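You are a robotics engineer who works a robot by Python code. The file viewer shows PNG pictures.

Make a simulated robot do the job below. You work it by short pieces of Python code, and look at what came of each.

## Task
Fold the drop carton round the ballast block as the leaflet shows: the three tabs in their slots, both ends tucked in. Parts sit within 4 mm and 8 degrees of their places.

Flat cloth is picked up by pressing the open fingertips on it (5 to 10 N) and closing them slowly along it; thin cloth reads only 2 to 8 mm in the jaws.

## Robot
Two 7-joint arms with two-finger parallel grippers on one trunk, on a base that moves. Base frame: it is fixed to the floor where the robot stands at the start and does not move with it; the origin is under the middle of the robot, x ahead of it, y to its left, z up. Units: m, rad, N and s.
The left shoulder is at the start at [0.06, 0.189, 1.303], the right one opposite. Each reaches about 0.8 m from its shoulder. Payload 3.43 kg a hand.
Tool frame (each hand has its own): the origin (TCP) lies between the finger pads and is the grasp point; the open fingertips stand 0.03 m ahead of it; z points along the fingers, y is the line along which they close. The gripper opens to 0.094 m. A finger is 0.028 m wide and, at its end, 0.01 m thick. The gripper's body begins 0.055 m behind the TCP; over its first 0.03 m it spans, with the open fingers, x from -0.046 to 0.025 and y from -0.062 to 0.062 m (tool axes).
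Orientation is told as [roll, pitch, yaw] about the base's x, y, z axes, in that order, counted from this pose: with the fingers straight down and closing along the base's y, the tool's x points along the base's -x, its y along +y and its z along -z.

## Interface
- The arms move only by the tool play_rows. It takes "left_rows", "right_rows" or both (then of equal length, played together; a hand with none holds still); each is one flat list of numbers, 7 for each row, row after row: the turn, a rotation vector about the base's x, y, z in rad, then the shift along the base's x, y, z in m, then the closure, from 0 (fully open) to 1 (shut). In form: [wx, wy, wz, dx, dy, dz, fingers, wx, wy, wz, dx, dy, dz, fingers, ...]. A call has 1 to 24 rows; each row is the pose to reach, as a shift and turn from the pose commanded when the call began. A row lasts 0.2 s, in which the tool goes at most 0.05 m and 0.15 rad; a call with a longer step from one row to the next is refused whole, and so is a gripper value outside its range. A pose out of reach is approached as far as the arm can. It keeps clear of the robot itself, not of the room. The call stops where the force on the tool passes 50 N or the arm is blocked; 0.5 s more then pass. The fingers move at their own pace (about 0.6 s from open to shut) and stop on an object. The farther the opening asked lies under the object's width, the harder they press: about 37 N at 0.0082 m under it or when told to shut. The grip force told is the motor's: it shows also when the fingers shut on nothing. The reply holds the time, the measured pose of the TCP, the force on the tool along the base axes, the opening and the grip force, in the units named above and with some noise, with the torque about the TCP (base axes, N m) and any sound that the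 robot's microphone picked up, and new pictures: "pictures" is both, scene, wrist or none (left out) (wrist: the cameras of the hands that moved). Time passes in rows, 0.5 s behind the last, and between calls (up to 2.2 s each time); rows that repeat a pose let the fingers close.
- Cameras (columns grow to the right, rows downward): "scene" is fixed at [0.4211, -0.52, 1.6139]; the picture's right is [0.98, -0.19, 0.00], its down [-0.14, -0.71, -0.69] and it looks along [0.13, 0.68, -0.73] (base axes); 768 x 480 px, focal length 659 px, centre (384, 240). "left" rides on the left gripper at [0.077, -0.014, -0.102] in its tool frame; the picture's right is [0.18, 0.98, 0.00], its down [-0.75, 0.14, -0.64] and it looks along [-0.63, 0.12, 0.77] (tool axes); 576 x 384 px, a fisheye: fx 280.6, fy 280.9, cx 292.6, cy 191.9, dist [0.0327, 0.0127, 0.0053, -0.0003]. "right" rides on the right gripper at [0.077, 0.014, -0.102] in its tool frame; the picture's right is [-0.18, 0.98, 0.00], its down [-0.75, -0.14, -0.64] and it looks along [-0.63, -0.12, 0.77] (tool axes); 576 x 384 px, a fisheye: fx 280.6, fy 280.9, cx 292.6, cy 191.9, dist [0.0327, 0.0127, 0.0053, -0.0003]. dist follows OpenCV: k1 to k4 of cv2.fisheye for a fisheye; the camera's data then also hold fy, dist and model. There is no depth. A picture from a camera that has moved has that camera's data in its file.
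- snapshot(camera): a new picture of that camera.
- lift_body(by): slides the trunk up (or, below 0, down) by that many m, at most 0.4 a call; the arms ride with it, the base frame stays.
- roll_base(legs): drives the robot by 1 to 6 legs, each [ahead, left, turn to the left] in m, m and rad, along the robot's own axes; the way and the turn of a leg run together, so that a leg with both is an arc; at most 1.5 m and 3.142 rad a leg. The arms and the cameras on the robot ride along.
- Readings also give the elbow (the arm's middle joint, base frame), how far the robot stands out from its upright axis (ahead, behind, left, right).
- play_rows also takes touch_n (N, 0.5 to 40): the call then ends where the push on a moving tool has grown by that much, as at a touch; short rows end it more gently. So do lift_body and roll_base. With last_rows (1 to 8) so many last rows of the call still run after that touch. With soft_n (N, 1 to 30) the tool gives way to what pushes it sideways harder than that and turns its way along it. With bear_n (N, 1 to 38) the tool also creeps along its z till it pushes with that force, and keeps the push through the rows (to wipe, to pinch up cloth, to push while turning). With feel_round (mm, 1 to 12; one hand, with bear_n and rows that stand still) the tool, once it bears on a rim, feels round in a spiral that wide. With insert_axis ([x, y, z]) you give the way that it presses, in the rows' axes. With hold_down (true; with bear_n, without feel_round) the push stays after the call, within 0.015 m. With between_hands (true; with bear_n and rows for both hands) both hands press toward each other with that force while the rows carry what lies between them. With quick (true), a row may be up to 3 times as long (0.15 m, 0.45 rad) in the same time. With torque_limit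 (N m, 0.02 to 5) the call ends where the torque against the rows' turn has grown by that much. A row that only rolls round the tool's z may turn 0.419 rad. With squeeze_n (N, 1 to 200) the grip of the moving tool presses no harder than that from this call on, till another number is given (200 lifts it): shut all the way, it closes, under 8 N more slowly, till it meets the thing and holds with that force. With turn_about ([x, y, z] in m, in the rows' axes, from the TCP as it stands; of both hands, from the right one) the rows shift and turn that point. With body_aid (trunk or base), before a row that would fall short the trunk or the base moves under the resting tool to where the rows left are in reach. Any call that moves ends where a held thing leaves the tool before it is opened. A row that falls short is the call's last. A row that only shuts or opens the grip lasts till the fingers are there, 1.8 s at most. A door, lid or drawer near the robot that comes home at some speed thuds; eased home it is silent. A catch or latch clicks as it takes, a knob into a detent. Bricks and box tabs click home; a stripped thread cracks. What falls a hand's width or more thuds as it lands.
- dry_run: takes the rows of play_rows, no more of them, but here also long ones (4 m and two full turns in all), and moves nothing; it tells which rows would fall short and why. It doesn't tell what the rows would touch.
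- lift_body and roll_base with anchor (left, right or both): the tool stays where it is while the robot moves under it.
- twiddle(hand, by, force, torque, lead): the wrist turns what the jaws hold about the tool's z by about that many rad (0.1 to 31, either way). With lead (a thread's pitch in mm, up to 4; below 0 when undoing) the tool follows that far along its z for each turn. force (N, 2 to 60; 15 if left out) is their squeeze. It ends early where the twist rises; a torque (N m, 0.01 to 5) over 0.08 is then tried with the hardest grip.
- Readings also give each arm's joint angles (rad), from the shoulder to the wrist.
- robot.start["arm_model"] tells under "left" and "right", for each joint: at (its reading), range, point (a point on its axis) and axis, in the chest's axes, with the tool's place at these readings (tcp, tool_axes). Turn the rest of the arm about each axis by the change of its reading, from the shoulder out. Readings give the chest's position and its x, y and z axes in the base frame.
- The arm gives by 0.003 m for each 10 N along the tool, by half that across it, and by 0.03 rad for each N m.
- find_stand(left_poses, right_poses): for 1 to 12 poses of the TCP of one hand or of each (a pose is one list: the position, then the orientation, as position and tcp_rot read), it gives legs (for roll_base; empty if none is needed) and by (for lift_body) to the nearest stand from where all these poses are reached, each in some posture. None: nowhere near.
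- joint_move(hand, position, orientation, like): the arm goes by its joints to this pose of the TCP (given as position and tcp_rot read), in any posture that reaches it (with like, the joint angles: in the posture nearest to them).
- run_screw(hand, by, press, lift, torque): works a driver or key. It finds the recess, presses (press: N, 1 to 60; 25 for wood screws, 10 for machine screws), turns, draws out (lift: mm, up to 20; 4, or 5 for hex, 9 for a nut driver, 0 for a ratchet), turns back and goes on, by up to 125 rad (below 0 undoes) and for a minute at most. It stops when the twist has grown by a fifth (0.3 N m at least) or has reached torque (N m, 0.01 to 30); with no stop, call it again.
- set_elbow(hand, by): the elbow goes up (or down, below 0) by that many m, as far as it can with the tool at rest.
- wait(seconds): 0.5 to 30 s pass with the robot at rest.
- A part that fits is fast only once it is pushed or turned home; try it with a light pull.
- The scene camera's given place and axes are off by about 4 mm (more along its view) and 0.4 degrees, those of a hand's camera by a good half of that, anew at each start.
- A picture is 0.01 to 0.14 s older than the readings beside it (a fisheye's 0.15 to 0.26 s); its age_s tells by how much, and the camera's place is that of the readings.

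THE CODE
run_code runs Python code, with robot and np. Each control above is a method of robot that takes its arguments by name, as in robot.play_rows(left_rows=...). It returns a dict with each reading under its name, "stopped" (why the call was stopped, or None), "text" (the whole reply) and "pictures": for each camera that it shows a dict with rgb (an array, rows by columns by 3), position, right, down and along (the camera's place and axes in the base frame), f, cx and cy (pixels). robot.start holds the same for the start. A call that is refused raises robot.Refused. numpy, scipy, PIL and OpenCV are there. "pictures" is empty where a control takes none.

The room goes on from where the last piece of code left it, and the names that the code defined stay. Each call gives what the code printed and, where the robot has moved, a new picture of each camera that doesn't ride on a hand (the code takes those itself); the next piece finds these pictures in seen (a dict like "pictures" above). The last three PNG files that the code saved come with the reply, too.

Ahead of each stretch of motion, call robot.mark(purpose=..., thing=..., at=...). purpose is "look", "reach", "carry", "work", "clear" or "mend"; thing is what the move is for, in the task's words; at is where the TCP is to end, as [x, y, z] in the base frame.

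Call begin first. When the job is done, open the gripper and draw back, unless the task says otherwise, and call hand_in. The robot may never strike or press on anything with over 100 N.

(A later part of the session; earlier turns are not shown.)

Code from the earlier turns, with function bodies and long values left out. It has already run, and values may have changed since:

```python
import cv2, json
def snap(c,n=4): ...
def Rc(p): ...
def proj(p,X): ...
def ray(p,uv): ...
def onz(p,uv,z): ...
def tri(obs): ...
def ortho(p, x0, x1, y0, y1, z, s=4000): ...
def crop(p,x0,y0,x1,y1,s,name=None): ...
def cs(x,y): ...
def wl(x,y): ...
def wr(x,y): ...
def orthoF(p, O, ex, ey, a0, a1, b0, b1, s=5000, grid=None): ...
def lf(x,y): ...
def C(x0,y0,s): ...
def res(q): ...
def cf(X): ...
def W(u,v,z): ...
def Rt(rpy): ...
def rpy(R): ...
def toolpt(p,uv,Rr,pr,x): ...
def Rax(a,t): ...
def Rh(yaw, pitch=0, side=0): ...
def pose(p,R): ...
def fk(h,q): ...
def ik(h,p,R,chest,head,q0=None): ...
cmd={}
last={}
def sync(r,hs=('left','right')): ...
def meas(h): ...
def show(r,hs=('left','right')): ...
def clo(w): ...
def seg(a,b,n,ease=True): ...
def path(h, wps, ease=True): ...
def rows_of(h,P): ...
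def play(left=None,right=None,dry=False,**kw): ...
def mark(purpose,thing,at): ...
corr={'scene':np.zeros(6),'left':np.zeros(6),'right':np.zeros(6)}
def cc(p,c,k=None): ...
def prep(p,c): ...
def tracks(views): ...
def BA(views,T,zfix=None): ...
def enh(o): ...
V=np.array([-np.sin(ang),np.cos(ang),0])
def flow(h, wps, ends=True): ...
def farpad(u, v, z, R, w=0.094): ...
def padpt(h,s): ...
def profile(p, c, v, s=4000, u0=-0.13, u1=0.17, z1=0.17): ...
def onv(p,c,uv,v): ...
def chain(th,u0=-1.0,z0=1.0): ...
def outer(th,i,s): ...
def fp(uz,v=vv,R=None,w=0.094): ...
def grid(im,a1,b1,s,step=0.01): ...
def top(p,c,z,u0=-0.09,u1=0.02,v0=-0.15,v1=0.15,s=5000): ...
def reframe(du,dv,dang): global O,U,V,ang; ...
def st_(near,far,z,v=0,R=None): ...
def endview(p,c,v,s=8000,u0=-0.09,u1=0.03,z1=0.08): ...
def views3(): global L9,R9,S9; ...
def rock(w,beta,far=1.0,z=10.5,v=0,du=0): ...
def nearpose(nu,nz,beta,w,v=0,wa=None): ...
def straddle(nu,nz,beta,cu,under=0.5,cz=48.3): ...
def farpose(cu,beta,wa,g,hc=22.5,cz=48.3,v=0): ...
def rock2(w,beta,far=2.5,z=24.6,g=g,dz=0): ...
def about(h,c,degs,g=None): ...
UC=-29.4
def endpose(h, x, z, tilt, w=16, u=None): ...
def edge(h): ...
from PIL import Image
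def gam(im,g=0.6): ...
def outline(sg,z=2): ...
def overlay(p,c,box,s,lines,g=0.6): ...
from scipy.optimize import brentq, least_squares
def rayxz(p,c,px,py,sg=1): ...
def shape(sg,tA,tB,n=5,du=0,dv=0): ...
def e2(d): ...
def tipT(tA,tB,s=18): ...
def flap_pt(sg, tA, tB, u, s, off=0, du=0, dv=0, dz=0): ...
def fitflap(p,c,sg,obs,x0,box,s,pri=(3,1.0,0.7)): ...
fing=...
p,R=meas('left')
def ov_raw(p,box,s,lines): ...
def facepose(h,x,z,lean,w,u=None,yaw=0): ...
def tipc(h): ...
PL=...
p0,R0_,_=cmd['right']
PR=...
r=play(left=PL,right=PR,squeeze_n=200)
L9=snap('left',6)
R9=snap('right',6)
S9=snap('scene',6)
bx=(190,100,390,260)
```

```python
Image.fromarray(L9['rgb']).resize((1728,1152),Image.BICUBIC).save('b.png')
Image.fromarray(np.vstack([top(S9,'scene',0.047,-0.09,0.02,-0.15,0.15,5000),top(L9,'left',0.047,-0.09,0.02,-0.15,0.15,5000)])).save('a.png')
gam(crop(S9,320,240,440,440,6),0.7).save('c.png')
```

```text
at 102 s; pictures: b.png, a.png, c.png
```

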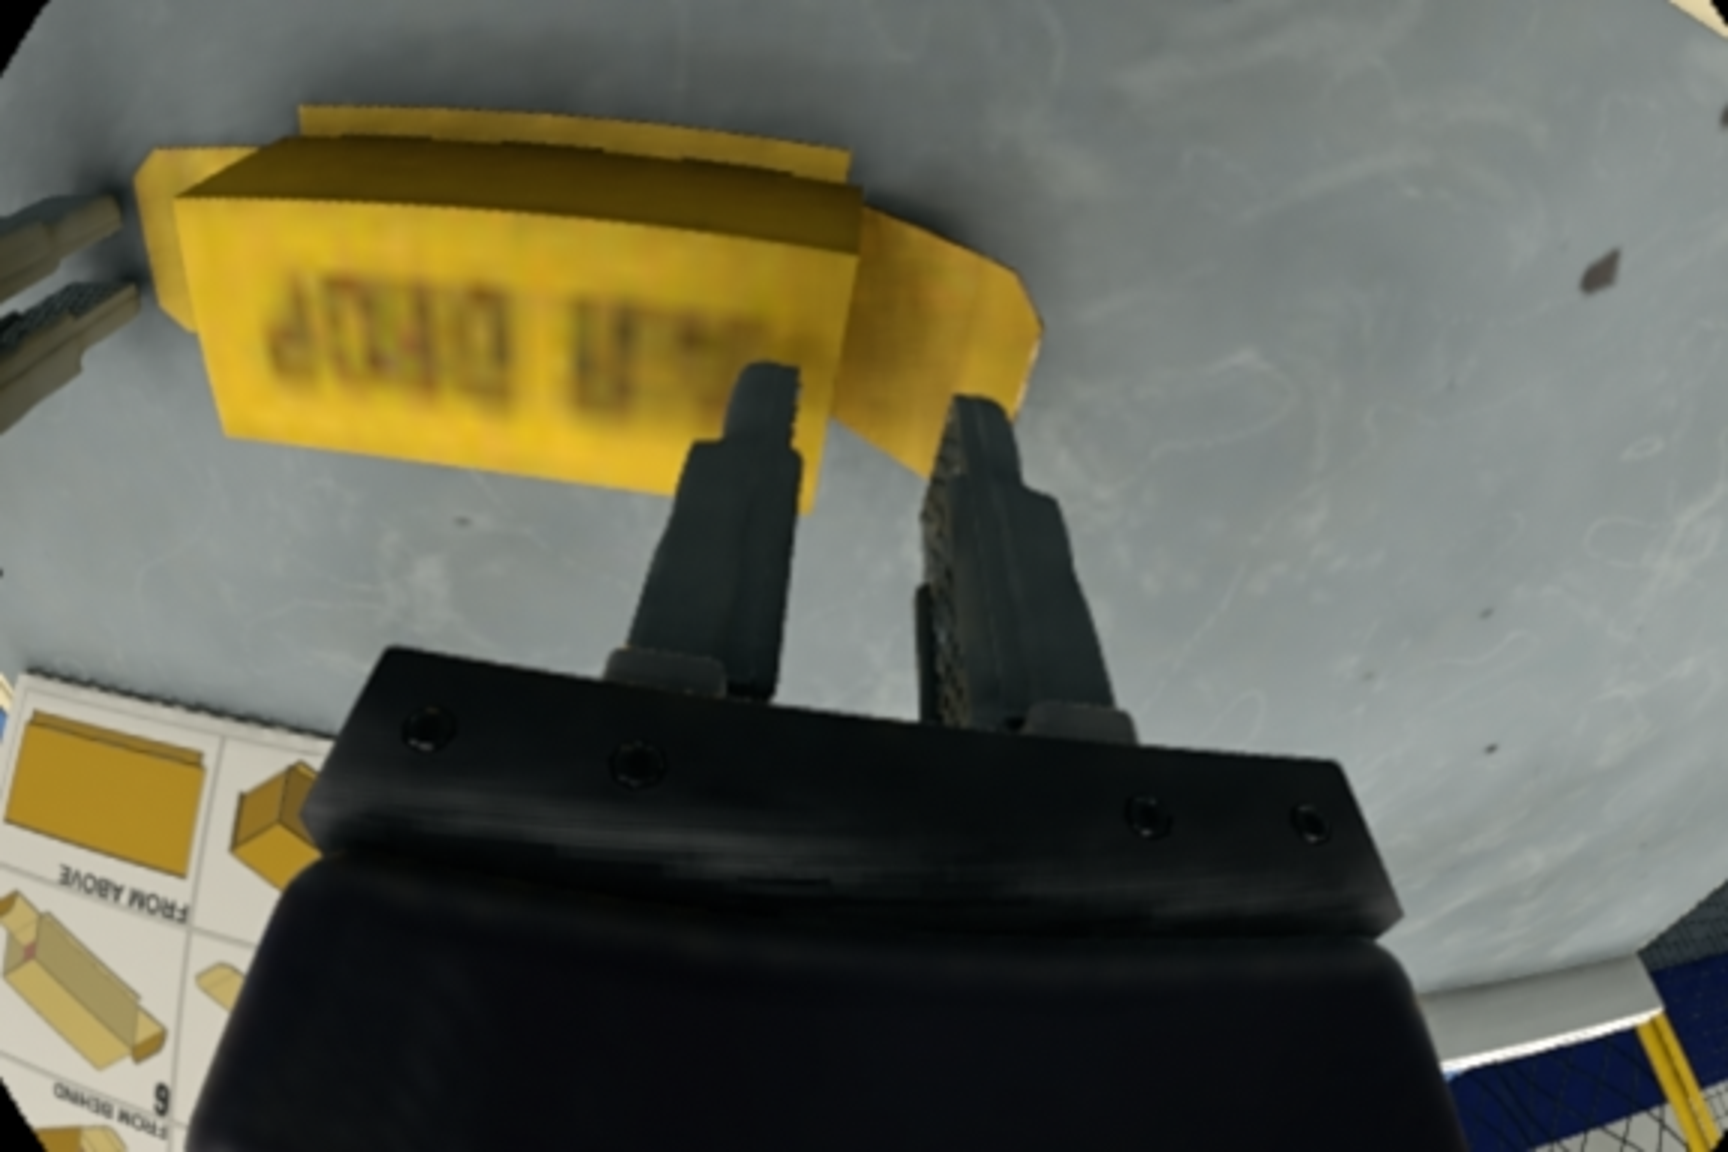

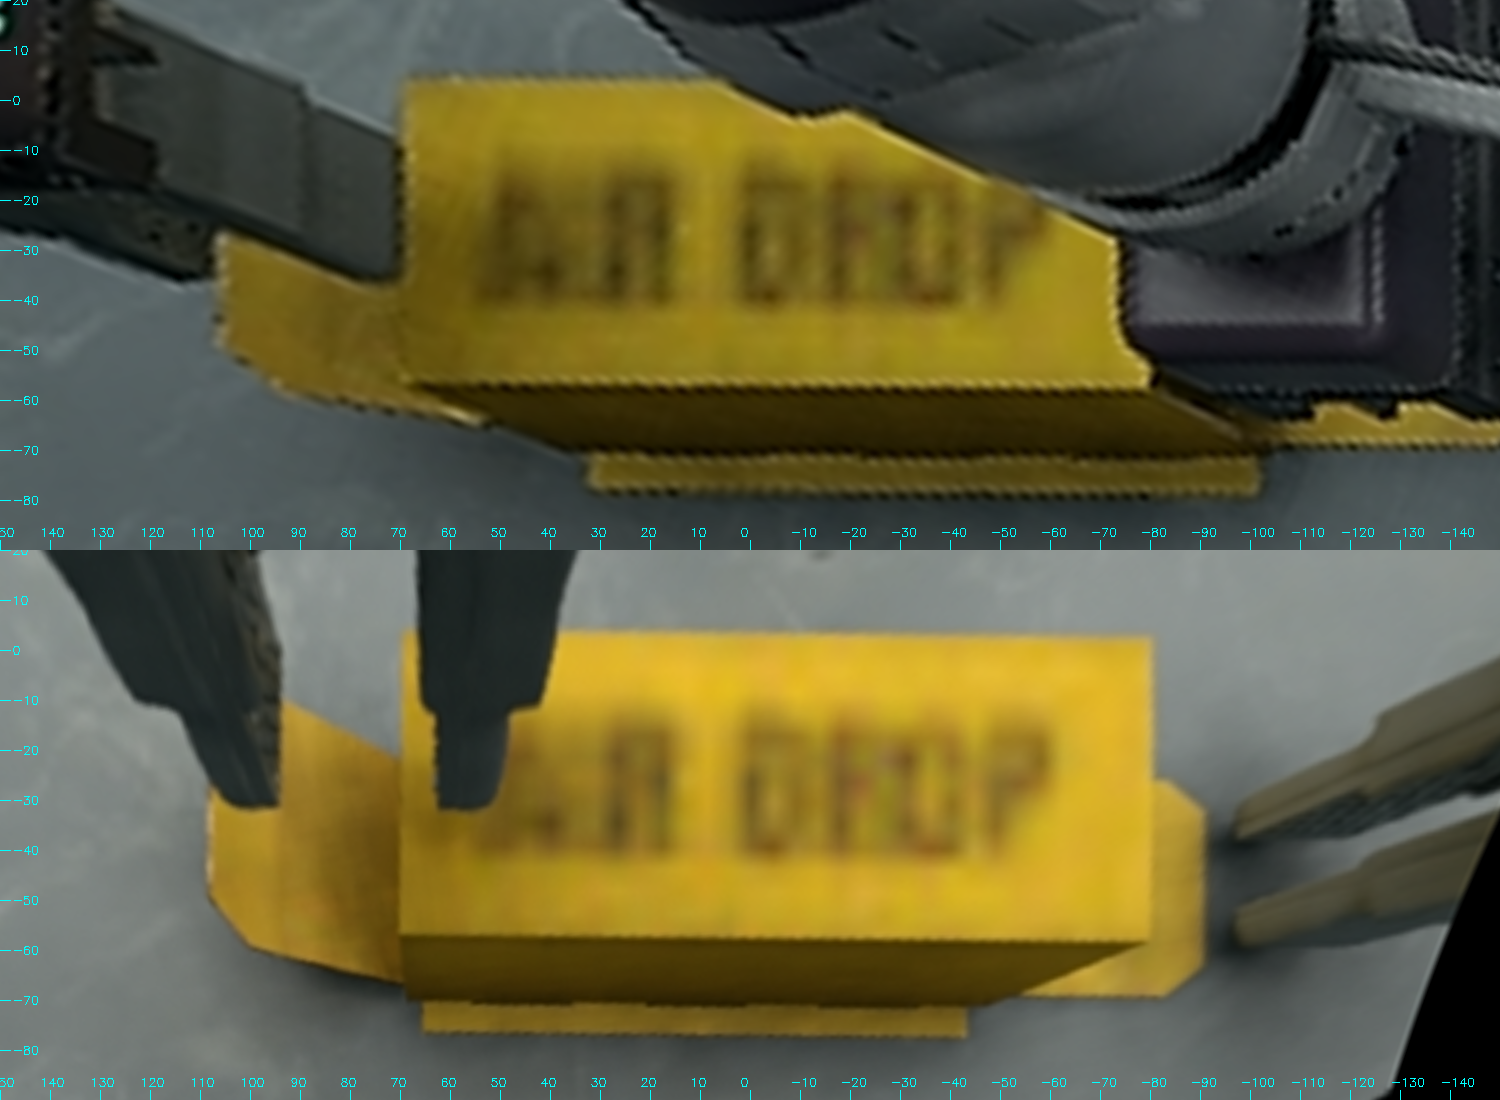

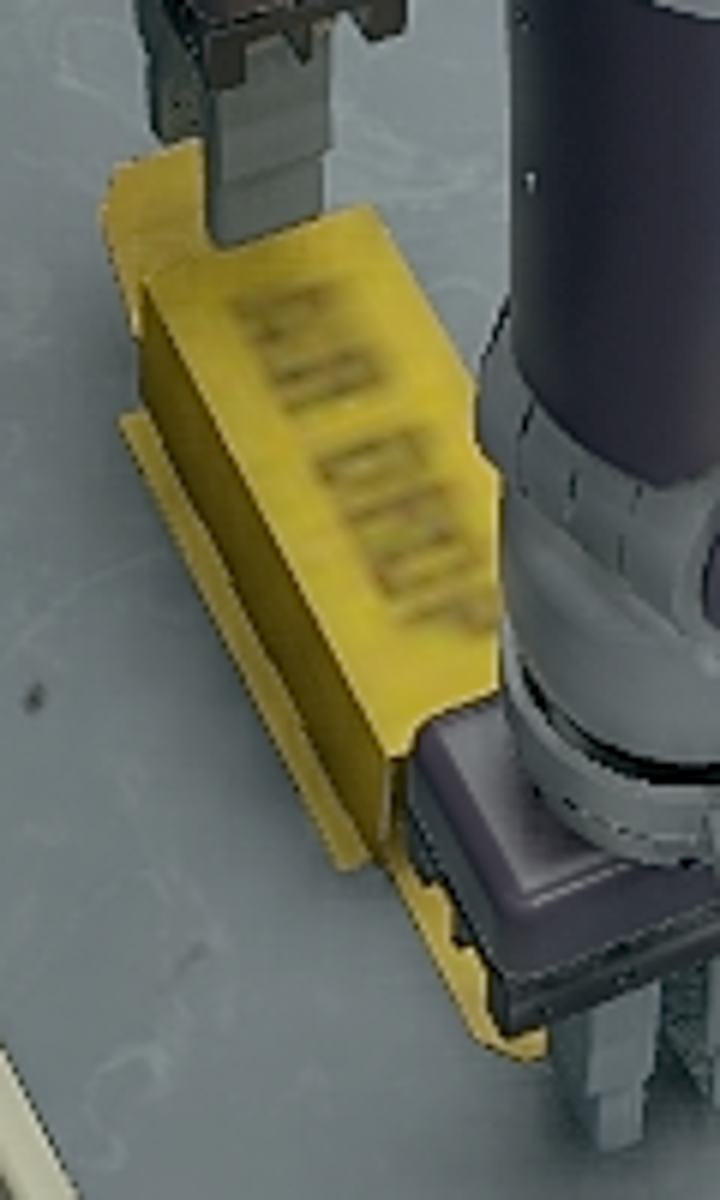

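```python
qL=cc(L9,'left');qS=cc(S9,'scene')
def P3(X,Y,s=3,o=(0,0)): return [o[0]+X/s-0.5,o[1]+Y/s-0.5]
for nm,xy,z in[('FR',(175,197),47.5),('FL',(858,253),47.5),('BR',(225,436),46.5),('BL',(810,515),46.5),('lipR',(300,106),2),('lipL',(851,151),2),('tipF',(134,180),2),('chF',(153,149),2),('chB',(190,331),2)]:
    print(nm,(cf(np.ravel(onz(qL,P3(*xy),0.82+z/1000)))*1000).round(1))
def tri2(a,b):
    A=np.zeros((3,3));B=np.zeros(3)
    for q,uv in(a,b):
        d=np.ravel(ray(q,uv));d=d/np.linalg.norm(d);M=np.eye(3)-np.outer(d,d);A+=M;B+=M@np.array(q['position'])
    return (cf(np.linalg.solve(A,B))*1000).round(1)
print('cham',tri2((qL,P3(845,155,5,(170,60))),(qS,P3(100,213,6,(320,240)))))
print('tip',tri2((qL,P3(890,243,5,(170,60))),(qS,P3(117,165,6,(320,240)))))
print('FL',tri2((qL,P3(858,253)),(qS,P3(145,280,6,(320,240)))),'BL',tri2((qL,P3(810,515)),(qS,P3(370,206,6,(320,240)))),'FR',tri2((qL,P3(175,197)),(qS,P3(390,760,6,(320,240)))))
```

```text
FR [-58.6 -78.6  47.5]
FL [-57.5  70.   47.5]
BR [  2.8 -80.7  46.5]
BL [ 4.3 69.4 46.5]
lipR [-68.9 -74.1   2. ]
lipL [-67.7  65.9   2. ]
tipF [ -49.8 -135.6    2. ]
chF [ -58.5 -126.2    2. ]
chB [  -2.8 -125.8    2. ]
cham [-55.4 103.1  35.1]
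tip [-47.9 109.6  43. ]
FL [-56.2  70.1  45.3] BL [ 4.4 69.3 45.8] FR [-57.7 -79.9  46.2]
at 102 s; pictures: none, as the robot has not moved
```

```python
reframe(0,-0.0043,-0.5)
sync(last)
print(tipc('left'),'|',edge('right'))
B=np.array([102,31.]);ax=e2(49)
f1=B+27*ax;f2=B+3.5*ax
PL=flow('left',[facepose('left',110,67,26,26)+[5],facepose('left',f1[0],f1[1],41,24)+[3],facepose('left',f2[0],f2[1],41,14)+[5]])
PL+=[[PL[-1][0],PL[-1][1],1.0]]*2
d=robot.dry_run(left_rows=rows_of('left',PL));print(d['text'][:300])
mark('reach','left tongue',PL[-1][0])
r=play(left=PL,squeeze_n=15)
print(tipc('left'))
L9=snap('left',6);S9=snap('scene',6)
bx=(170,20,410,240)
Image.fromarray(overlay(L9,'left',bx,5,[(shape(1,44,5),(0,0,255))],0.7)).save('b.png')
```

```text
tips u -29.5 x 82.1 z 67.0 lean 0.0 | u -27.5 x 133.3 z 8.0 tilt -0.7
max step 0.0105 0.107 rows 13
every row is in reach
t 105.9 stopped: None
  > left joints allow a turn about the tool's z of: [1.92, -4.538]
  > stops so far: 1, the hardest at 53 N
  left uvz mm [-28.8 124.3  57.7] err [0.6 0.3 1.4] [-0.3  0.1  0.1] F [ 1.6 -1.  -1. ] M [ 0.03 -0.01  0.01] w 0.0011 gf 24.1
  right uvz mm [ -27.  -147.4   37. ] err [ 0.5 -0.5 -1.2] [0. 0. 0.] F [ 0.  -0.8 -0.3] M [-0.   -0.01  0.01] w 0.0155 gf 0.0
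tips u -28.8 x 104.5 z 35.2 lean 41.3
at 106 s; pictures: scene, b.png
```

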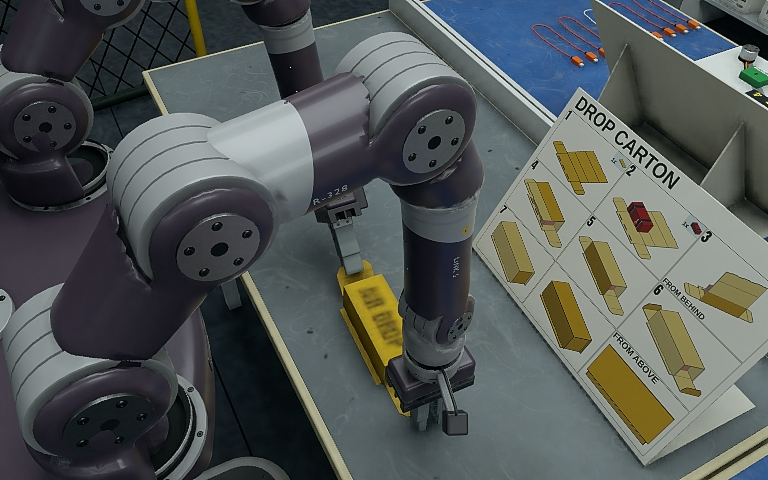

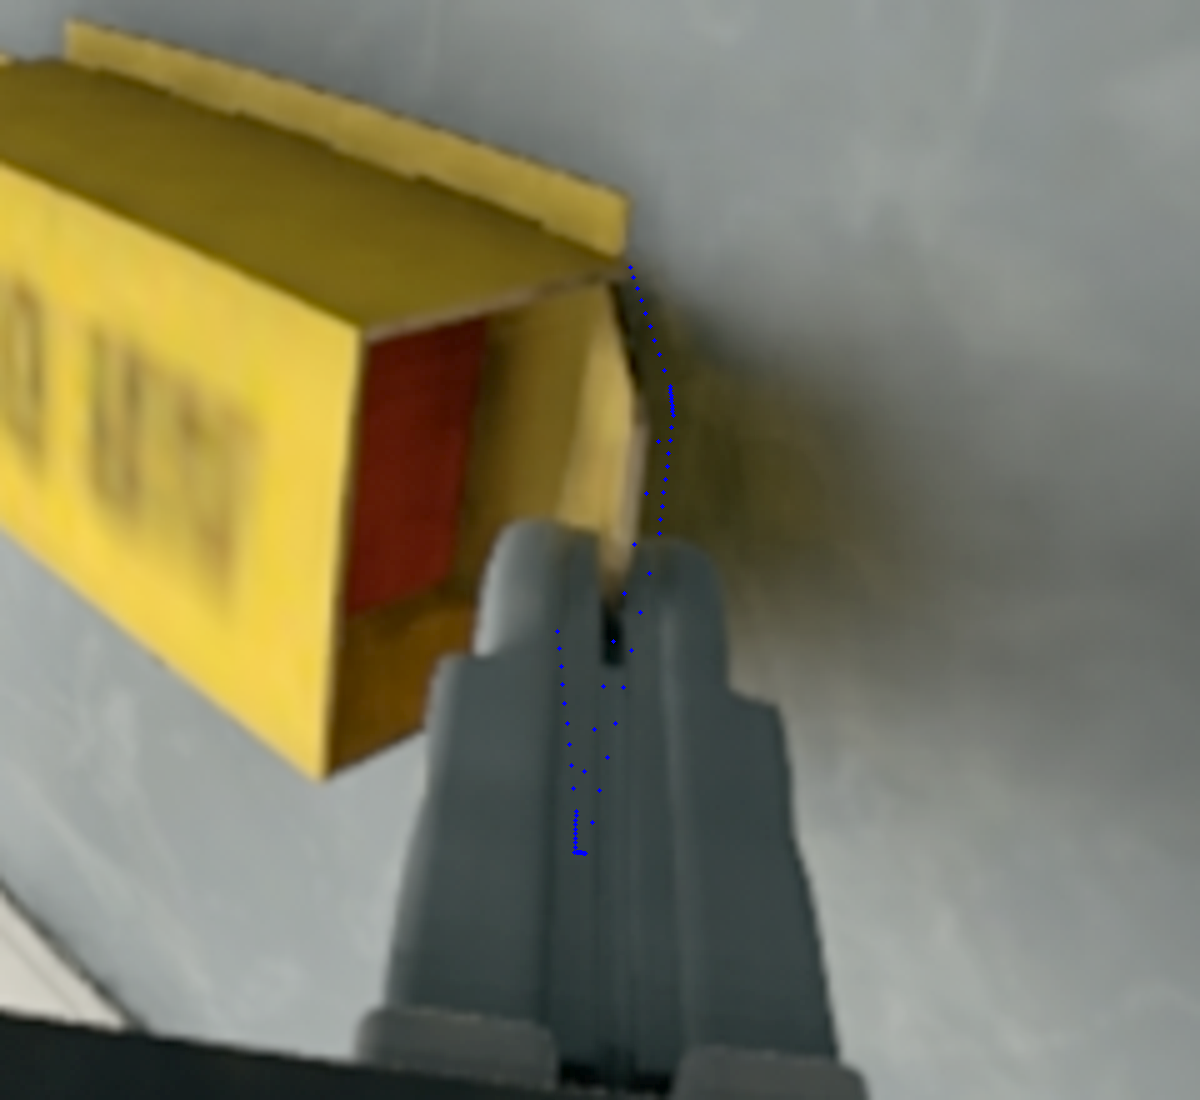

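```python
CORN={'FR':(-57.0,-75,47.0),'FL':(-57.0,75,47.0),'BR':(3.7,-75,46.0),'BL':(3.7,75,46.0),'lipR':(-68.3,-70,2),'lipL':(-68.3,70,2),'fbL':(-59.5,75,2),'fbR':(-59.5,-75,2)}
def fitbox(p,c,obs,box,s,pri=(3,3,1.5,1.0)):
    q=cc(p,c)
    def X(x,a):
        a=np.array(a,float);t=np.radians(x[3]);c0=np.array([UC,0,0]);b=a-c0
        return c0+np.array([b[0]*np.cos(t)-b[1]*np.sin(t)+x[0],b[0]*np.sin(t)+b[1]*np.cos(t)+x[1],b[2]+x[2]])
    def res(x):
        out=[]
        for k,(a,b) in obs.items(): out+=list((np.ravel(proj(q,W(*(X(x,CORN[k])/1000))))-[box[0]+a/s-0.5,box[1]+b/s-0.5])/0.7)
        return np.r_[out,x/np.array(pri)]
    f=least_squares(res,np.zeros(4));print('du dv dz dang',f.x.round(1),'res',f.fun.round(1));return f.x
fitbox(L9,'left',{'FL':(360,328),'BL':(323,778),'lipL':(628,197),'lipR':(68,20),'fbL':(622,268)},bx,5)
Image.fromarray(top(S9,'scene',0.047,-0.09,0.02,-0.15,0.15,5000)).save('a.png')
R9=snap('right',6)
Image.fromarray(overlay(R9,'right',(190,100,390,260),5,[(outline(-1),(255,0,0))],0.7)).save('c.png')
```

```text
du dv dz dang [ 1.5 -2.6  0.2 -0. ] res [ 0.2  1.4  0.7 -0.4 -3.3 -1.3 -0.6 -0.5  3.   0.1  0.5 -0.9  0.1 -0. ]
at 106 s; pictures: a.png, c.png
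```

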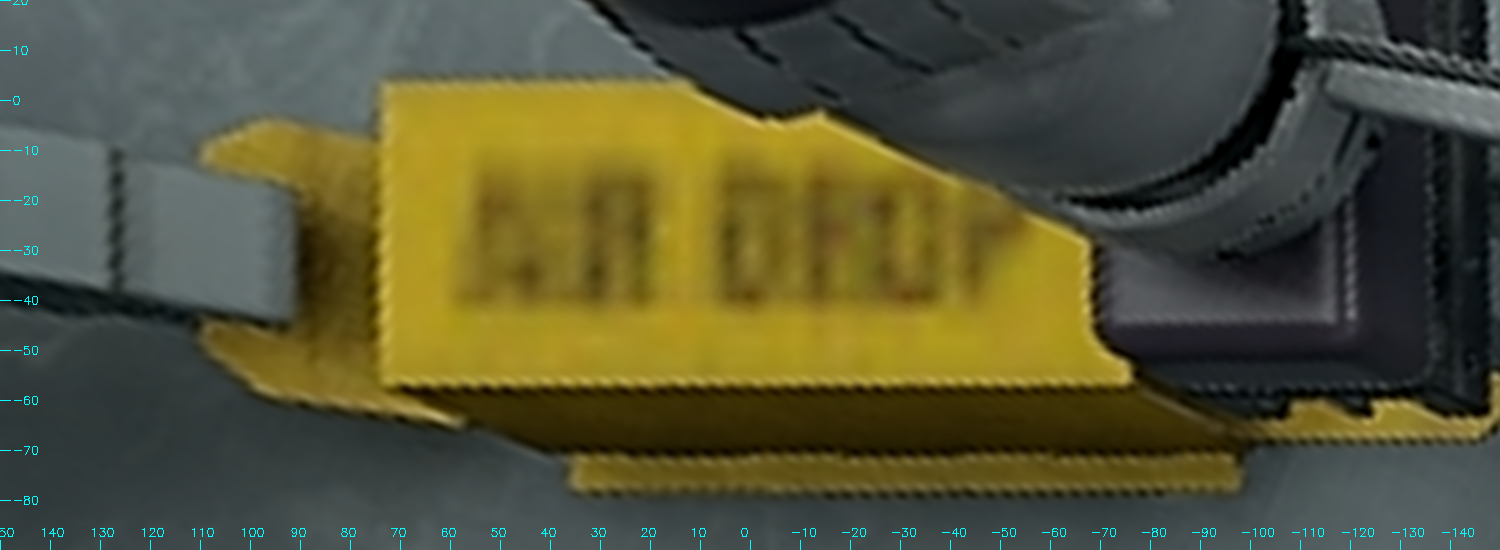

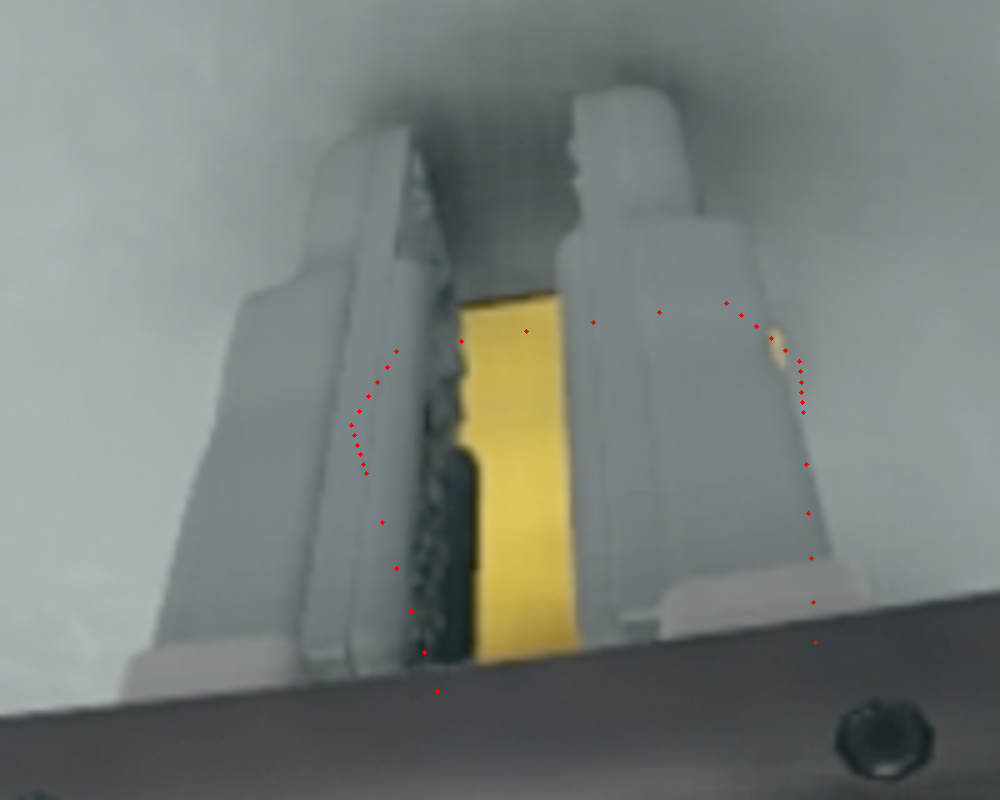

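```python
sync(last)
A_=np.array([69,1.]);wps=[]
for t,n in zip([0.1,0.3,0.5,0.7,0.9,1.0,1.0],[2,2,2,2,2,2,2]):
    tA=43.3+(4-43.3)*t;ph=48.7+(104-48.7)*t
    f=A_+43.2*e2(tA)+6*e2(ph)
    w_=facepose('left',f[0],f[1],90-ph,0,u=-28.8);w_[2]=1.0;wps.append(w_+[n])
PL=flow('left',wps)
gR=cmd['right'][2];uR=-28.0
wr=[endpose('right',x,z,-1.0,u=uR)+[n] for x,z,n in[(139.5,6,5),(141,2.5,3),(141,0,3),(141,0,3)]]
for w_ in wr: w_[2]=gR
PR=flow('right',wr)
d=robot.dry_run(left_rows=rows_of('left',PL),right_rows=rows_of('right',PR));print(d['text'][:300])
mark('work','left tongue',PL[-1][0])
r=play(left=PL,right=PR)
print(tipc('left'),'|',edge('right'),r['left_mean force'],r['right_mean force'])
L9=snap('left',6);S9=snap('scene',6);R9=snap('right',6)
bx=(130,20,410,240)
Image.fromarray(overlay(L9,'left',bx,4,[(shape(1,4,100,dv=-2),(0,0,255))],0.7)).save('b.png')
Image.fromarray(overlay(R9,'right',(190,100,390,260),5,[(outline(-1),(255,0,0))],0.7)).save('c.png')
```

```text
max step 0.0044 0.105 rows 14
max step 0.0015 0.004 rows 14
every row is in reach
t 109.3 stopped: None
  > left joints allow a turn about the tool's z of: [4.189, -2.094]
  > right joints allow a turn about the tool's z of: [4.363, -4.189]
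  > stops so far: 1, the hardest at 53 N
  left uvz mm [-28.4 101.3  39.2] err [ 0.4 -2.1  0.3] [ 0.6 -0.2  0.2] F [-1.   1.7  0.4] M [ 0.   -0.03  0.  ] w 0.0011 gf 23.8
  right uvz mm [ -28.8 -154.7   32.6] err [-0.8 -0.2  2.4] [ 0.1 -0.1  0.1] F [ 0.9 -0.1  0.3] M [-0.03 -0.02  0.01] w 0.0155 gf 0.1
tips u -28.3 x 108.9 z 10.2 lean -14.6 | u -28.7 x 141.2 z 2.4 tilt -0.9 [-0.45, 0.67, 0.27] [0.04, -0.11, 0.23]
at 109 s; pictures: scene, b.png, c.png
```

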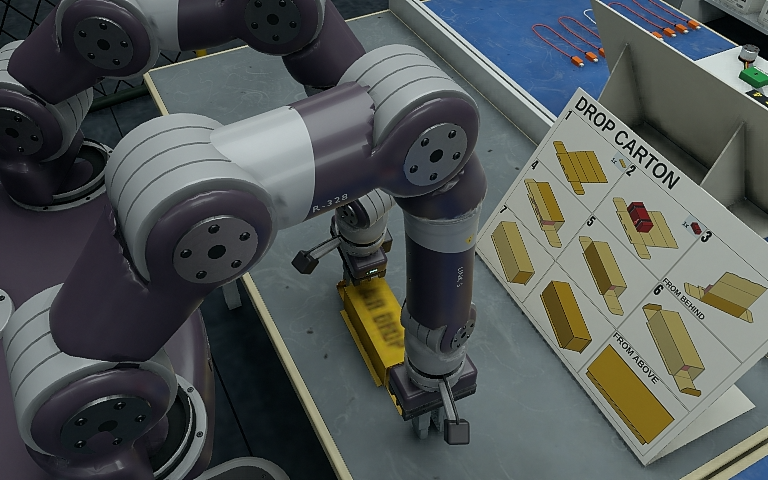

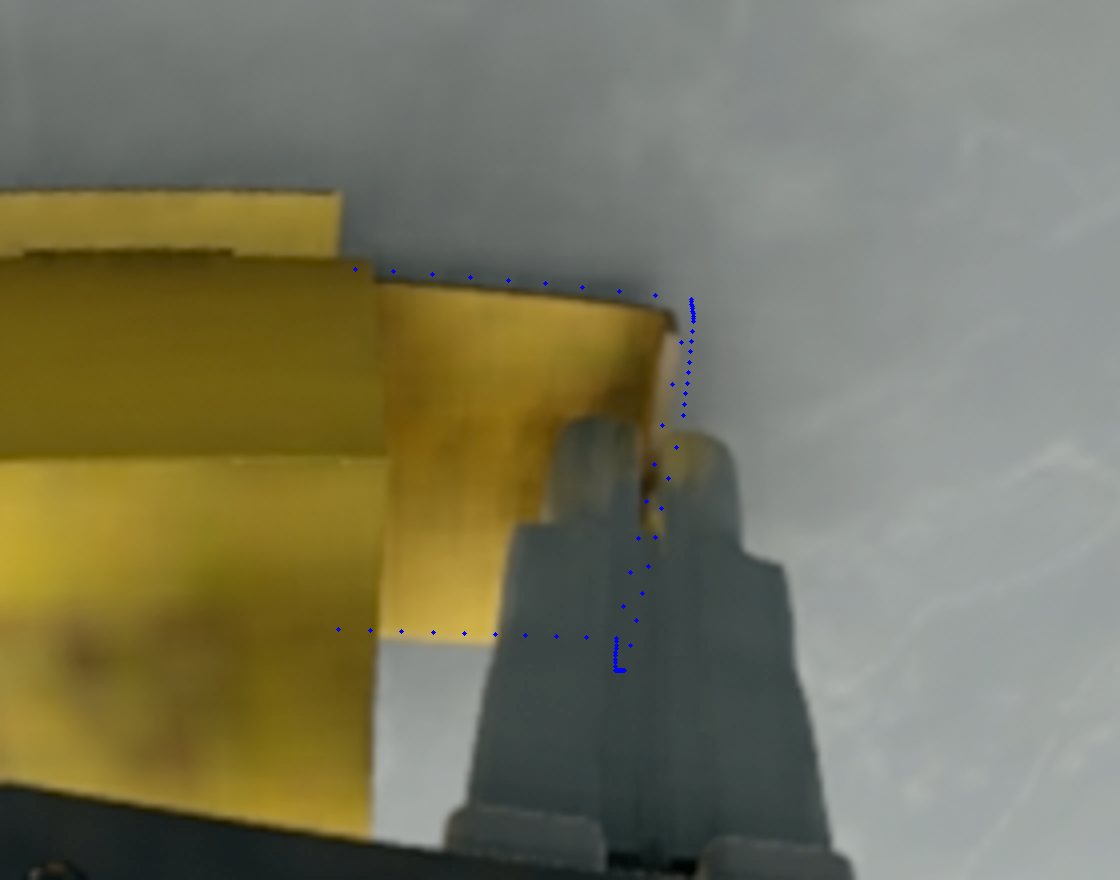

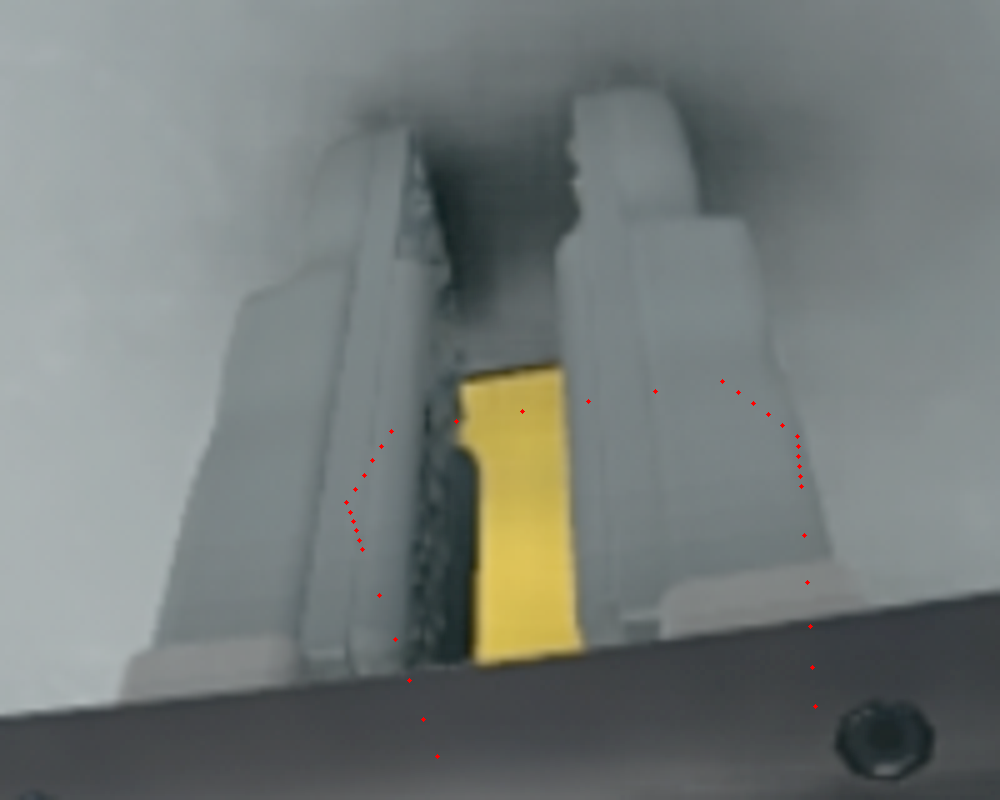

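```python
qR=cc(R9,'right')
xT=-cf(np.ravel(onz(qR,P3(512,374,5,(190,100)),0.822)))[1]*1000;print('tip x',xT)
sync(last,['right'])
wr=[endpose('right',x,z,t,u=uR)+[n] for x,z,t,n in[(xT+2.8,0.6,-7,2),(xT+1.8,-0.2,-10,2),(xT-2.0,-0.1,-10,3),(xT-2.0,-0.1,-10,3)]]
for w_ in wr: w_[2]=gR
PR=flow('right',wr)
d=robot.dry_run(right_rows=rows_of('right',PR));print(d['text'][:300])
mark('reach','right tongue',PR[-1][0])
r=play(right=PR)
print(tipc('left'),'|',edge('right'),r['left_mean force'],r['right_mean force'])
R9=snap('right',6);L9=snap('left',4)
Image.fromarray(overlay(R9,'right',(190,100,390,260),5,[(outline(-1),(255,0,0))],0.7)).save('c.png')
gam(crop(L9,0,20,300,200,4),0.7).save('b.png')
```

```text
tip x 137.48288331974976
max step 0.0024 0.061 rows 10
every row is in reach
t 111.4 stopped: None
  > right joints allow a turn about the tool's z of: [4.014, -2.967]
  > stops so far: 1, the hardest at 53 N
  left uvz mm [-28.4 101.2  39.1] err [ 0.4 -2.2  0.2] [ 0.5 -0.2  0.2] F [0.7 0.4 0.6] M [-0.01 -0.04  0.01] w 0.0011 gf 23.7
  right uvz mm [ -27.4 -144.2   31.8] err [ 0.6 -0.1 -0.1] [-0.1  0.1 -0.2] F [-0.2 -1.9  3.3] M [-0.04 -0.03 -0.04] w 0.0159 gf 0.0
tips u -28.3 x 108.7 z 10.1 lean -14.5 | u -27.4 x 135.7 z -0.2 tilt -10.1 [0.12, 0.52, 0.62] [-0.07, -2.03, 2.96]
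at 111 s; pictures: scene, c.png, b.png
```

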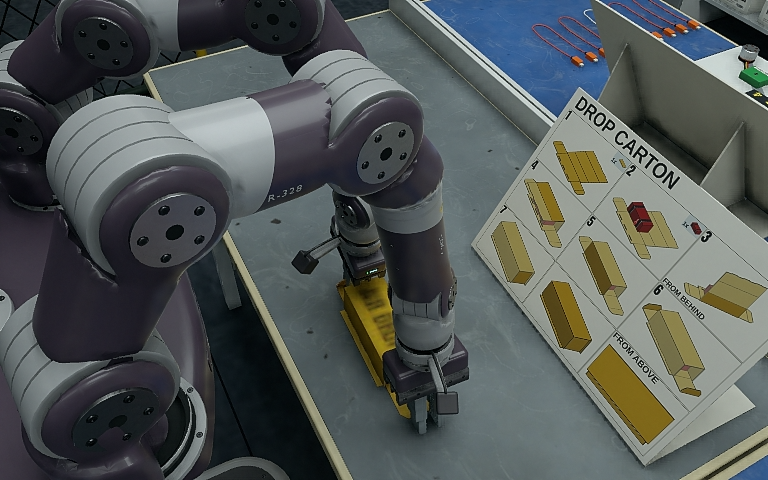

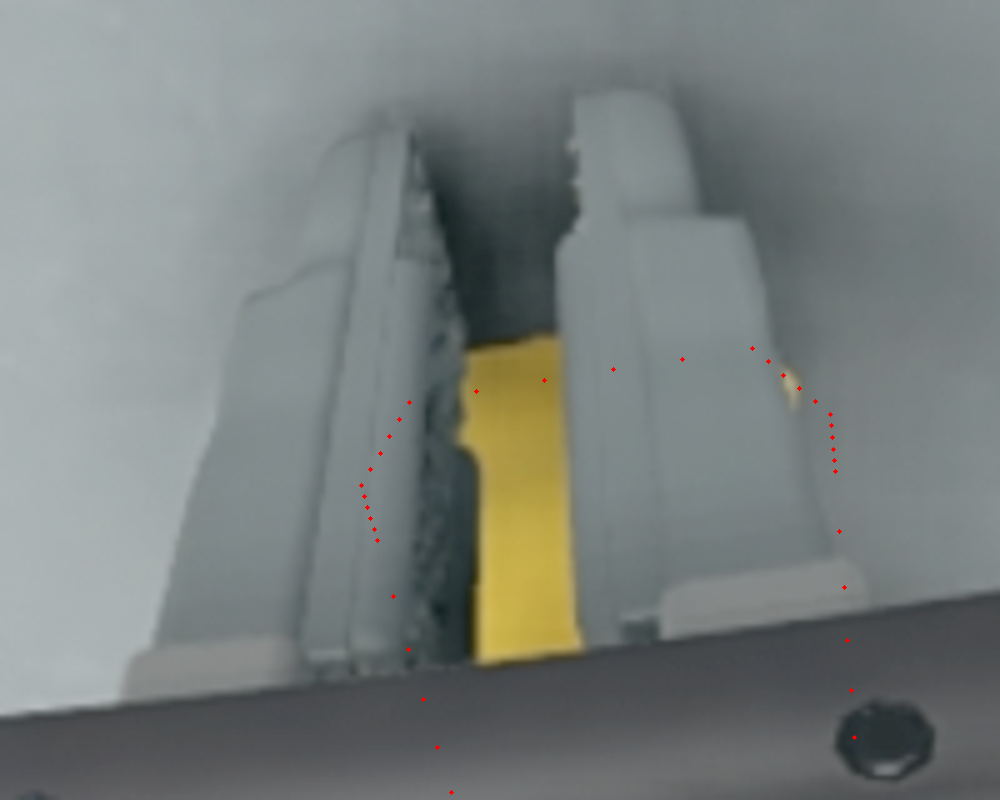

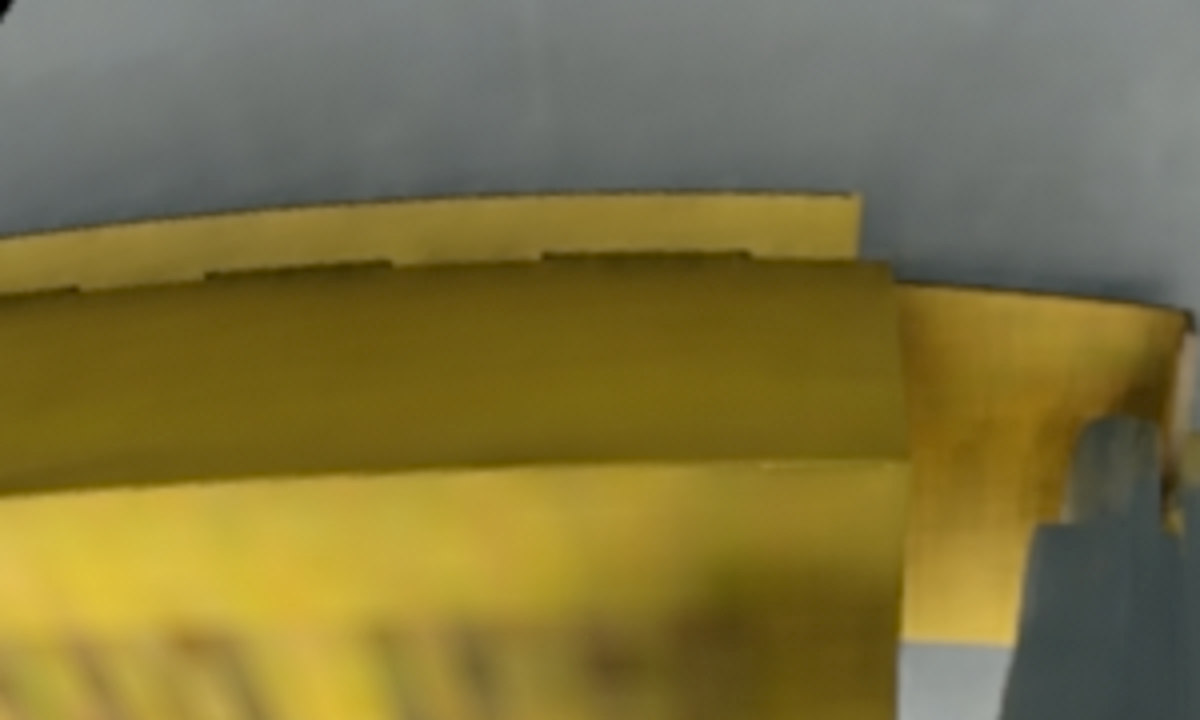

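```python
wr=[endpose('right',x,z,t,u=uR)+[n] for x,z,t,n in[(xT-4.3,0.3,-10,2),(xT-4.3,0.3,-10,3)]]
for w_ in wr: w_[2]=gR
PR=flow('right',wr)
mark('work','right tongue',PR[-1][0])
r=play(right=PR)
print(tipc('left'),'|',edge('right'),r['left_mean force'],r['right_mean force'])
R9=snap('right',6)
Image.fromarray(overlay(R9,'right',(190,100,390,260),5,[(outline(-1),(255,0,0))],0.7)).save('c.png')
```

```text
max step 0.0016 0.0 rows 5
t 112.5 stopped: None
  > right joints allow a turn about the tool's z of: [4.014, -2.967]
  > stops so far: 1, the hardest at 53 N
  left uvz mm [-28.5 101.8  39.2] err [ 0.3 -1.5  0.3] [ 0.6 -0.2  0.2] F [-0.4  2.8  1.9] M [ 0.07 -0.08 -0.02] w 0.0011 gf 23.2
  right uvz mm [ -27.2 -142.6   32.4] err [ 0.8 -0.8  0.1] [-0.4  0.2 -0.2] F [-0.3 -3.3  2.6] M [-0.08  0.02  0.01] w 0.0158 gf 0.1
tips u -28.4 x 109.4 z 10.2 lean -14.6 | u -27.3 x 134.2 z 0.4 tilt -10.4 [-0.34, 2.78, 0.97] [0.93, -4.83, 3.26]
at 113 s; pictures: scene, c.png
```

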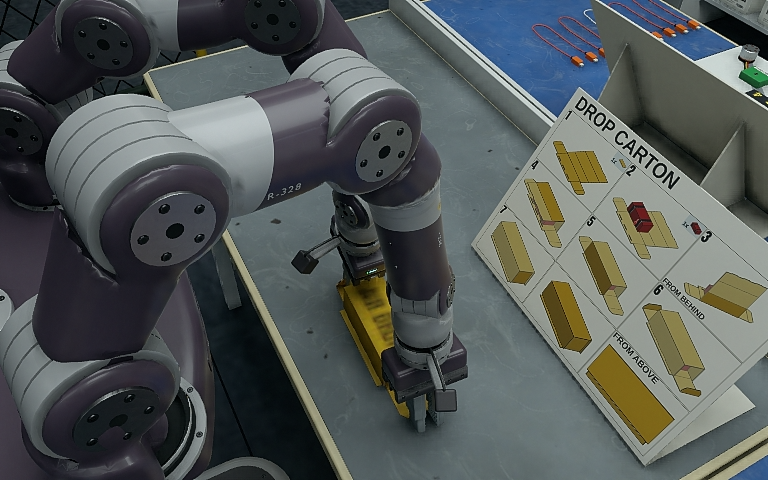

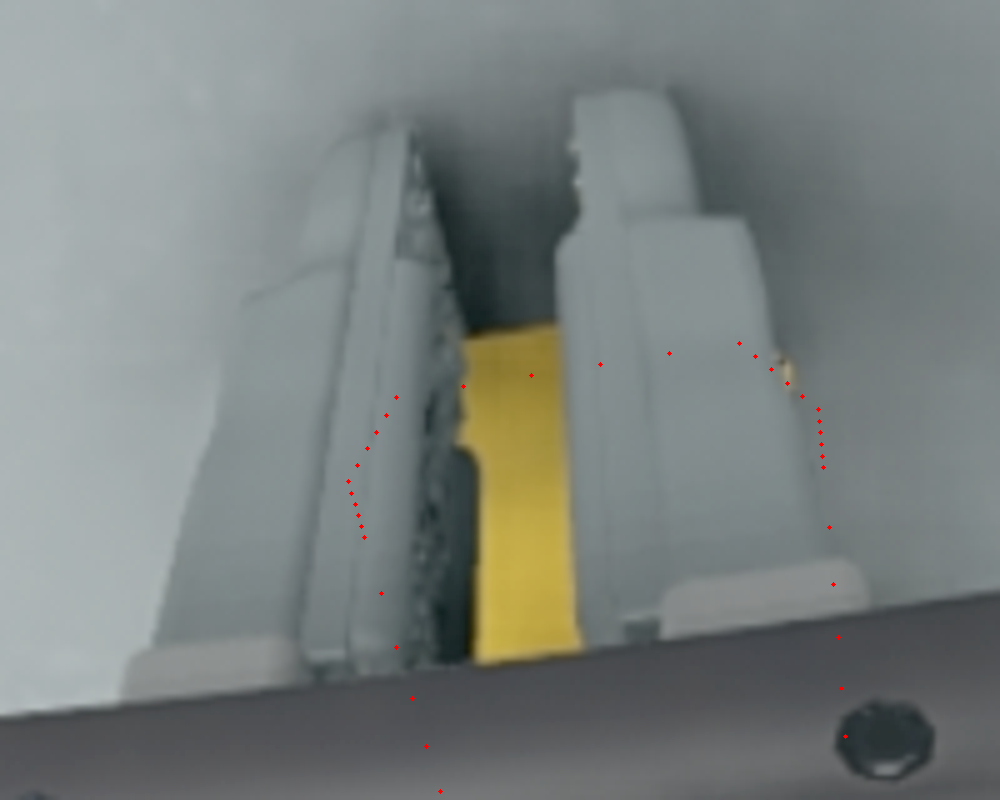

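```python
wr=[endpose('right',x,z,t,u=uR)+[n] for x,z,t,n in[(132.7,3.5,-13,2),(131.0,8.0,-14,2)]]
for w_ in wr: w_[2]=gR
PR=flow('right',wr)
mark('work','right tongue',PR[-1][0])
r=play(right=PR)
print(tipc('left'),'|',edge('right'))
R9=snap('right',6);S9=snap('scene',6)
Image.fromarray(overlay(R9,'right',(190,100,390,260),5,[(outline(-1),(255,0,0))],0.7)).save('c.png')
bx=(370,360,450,445)
Image.fromarray(np.hstack([overlay(S9,'scene',bx,9,[]),overlay(S9,'scene',bx,9,[(shape(-1,0,27,dv=-1),(255,0,0))])])).save('a.png')
```

```text
max step 0.0027 0.032 rows 4
t 113.8 stopped: None
  > right joints allow a turn about the tool's z of: [3.84, -2.793]
  > stops so far: 1, the hardest at 53 N
  left uvz mm [-28.5 102.5  38.7] err [ 0.3 -0.9 -0.2] [ 1.  -0.2  0. ] F [0.1 6.7 1.1] M [ 0.16 -0.05 -0.08] w 0.0011 gf 23.4
  right uvz mm [ -28.9 -138.1   39.2] err [-0.9 -0.7 -1.3] [-0.7  0.3 -0.2] F [ 0.9 -5.6  1. ] M [-0.19 -0.03  0.04] w 0.0156 gf 0.1
tips u -28.4 x 110.2 z 9.7 lean -15.0 | u -29.1 x 132.1 z 6.6 tilt -14.7
at 114 s; pictures: scene, c.png, a.png
```

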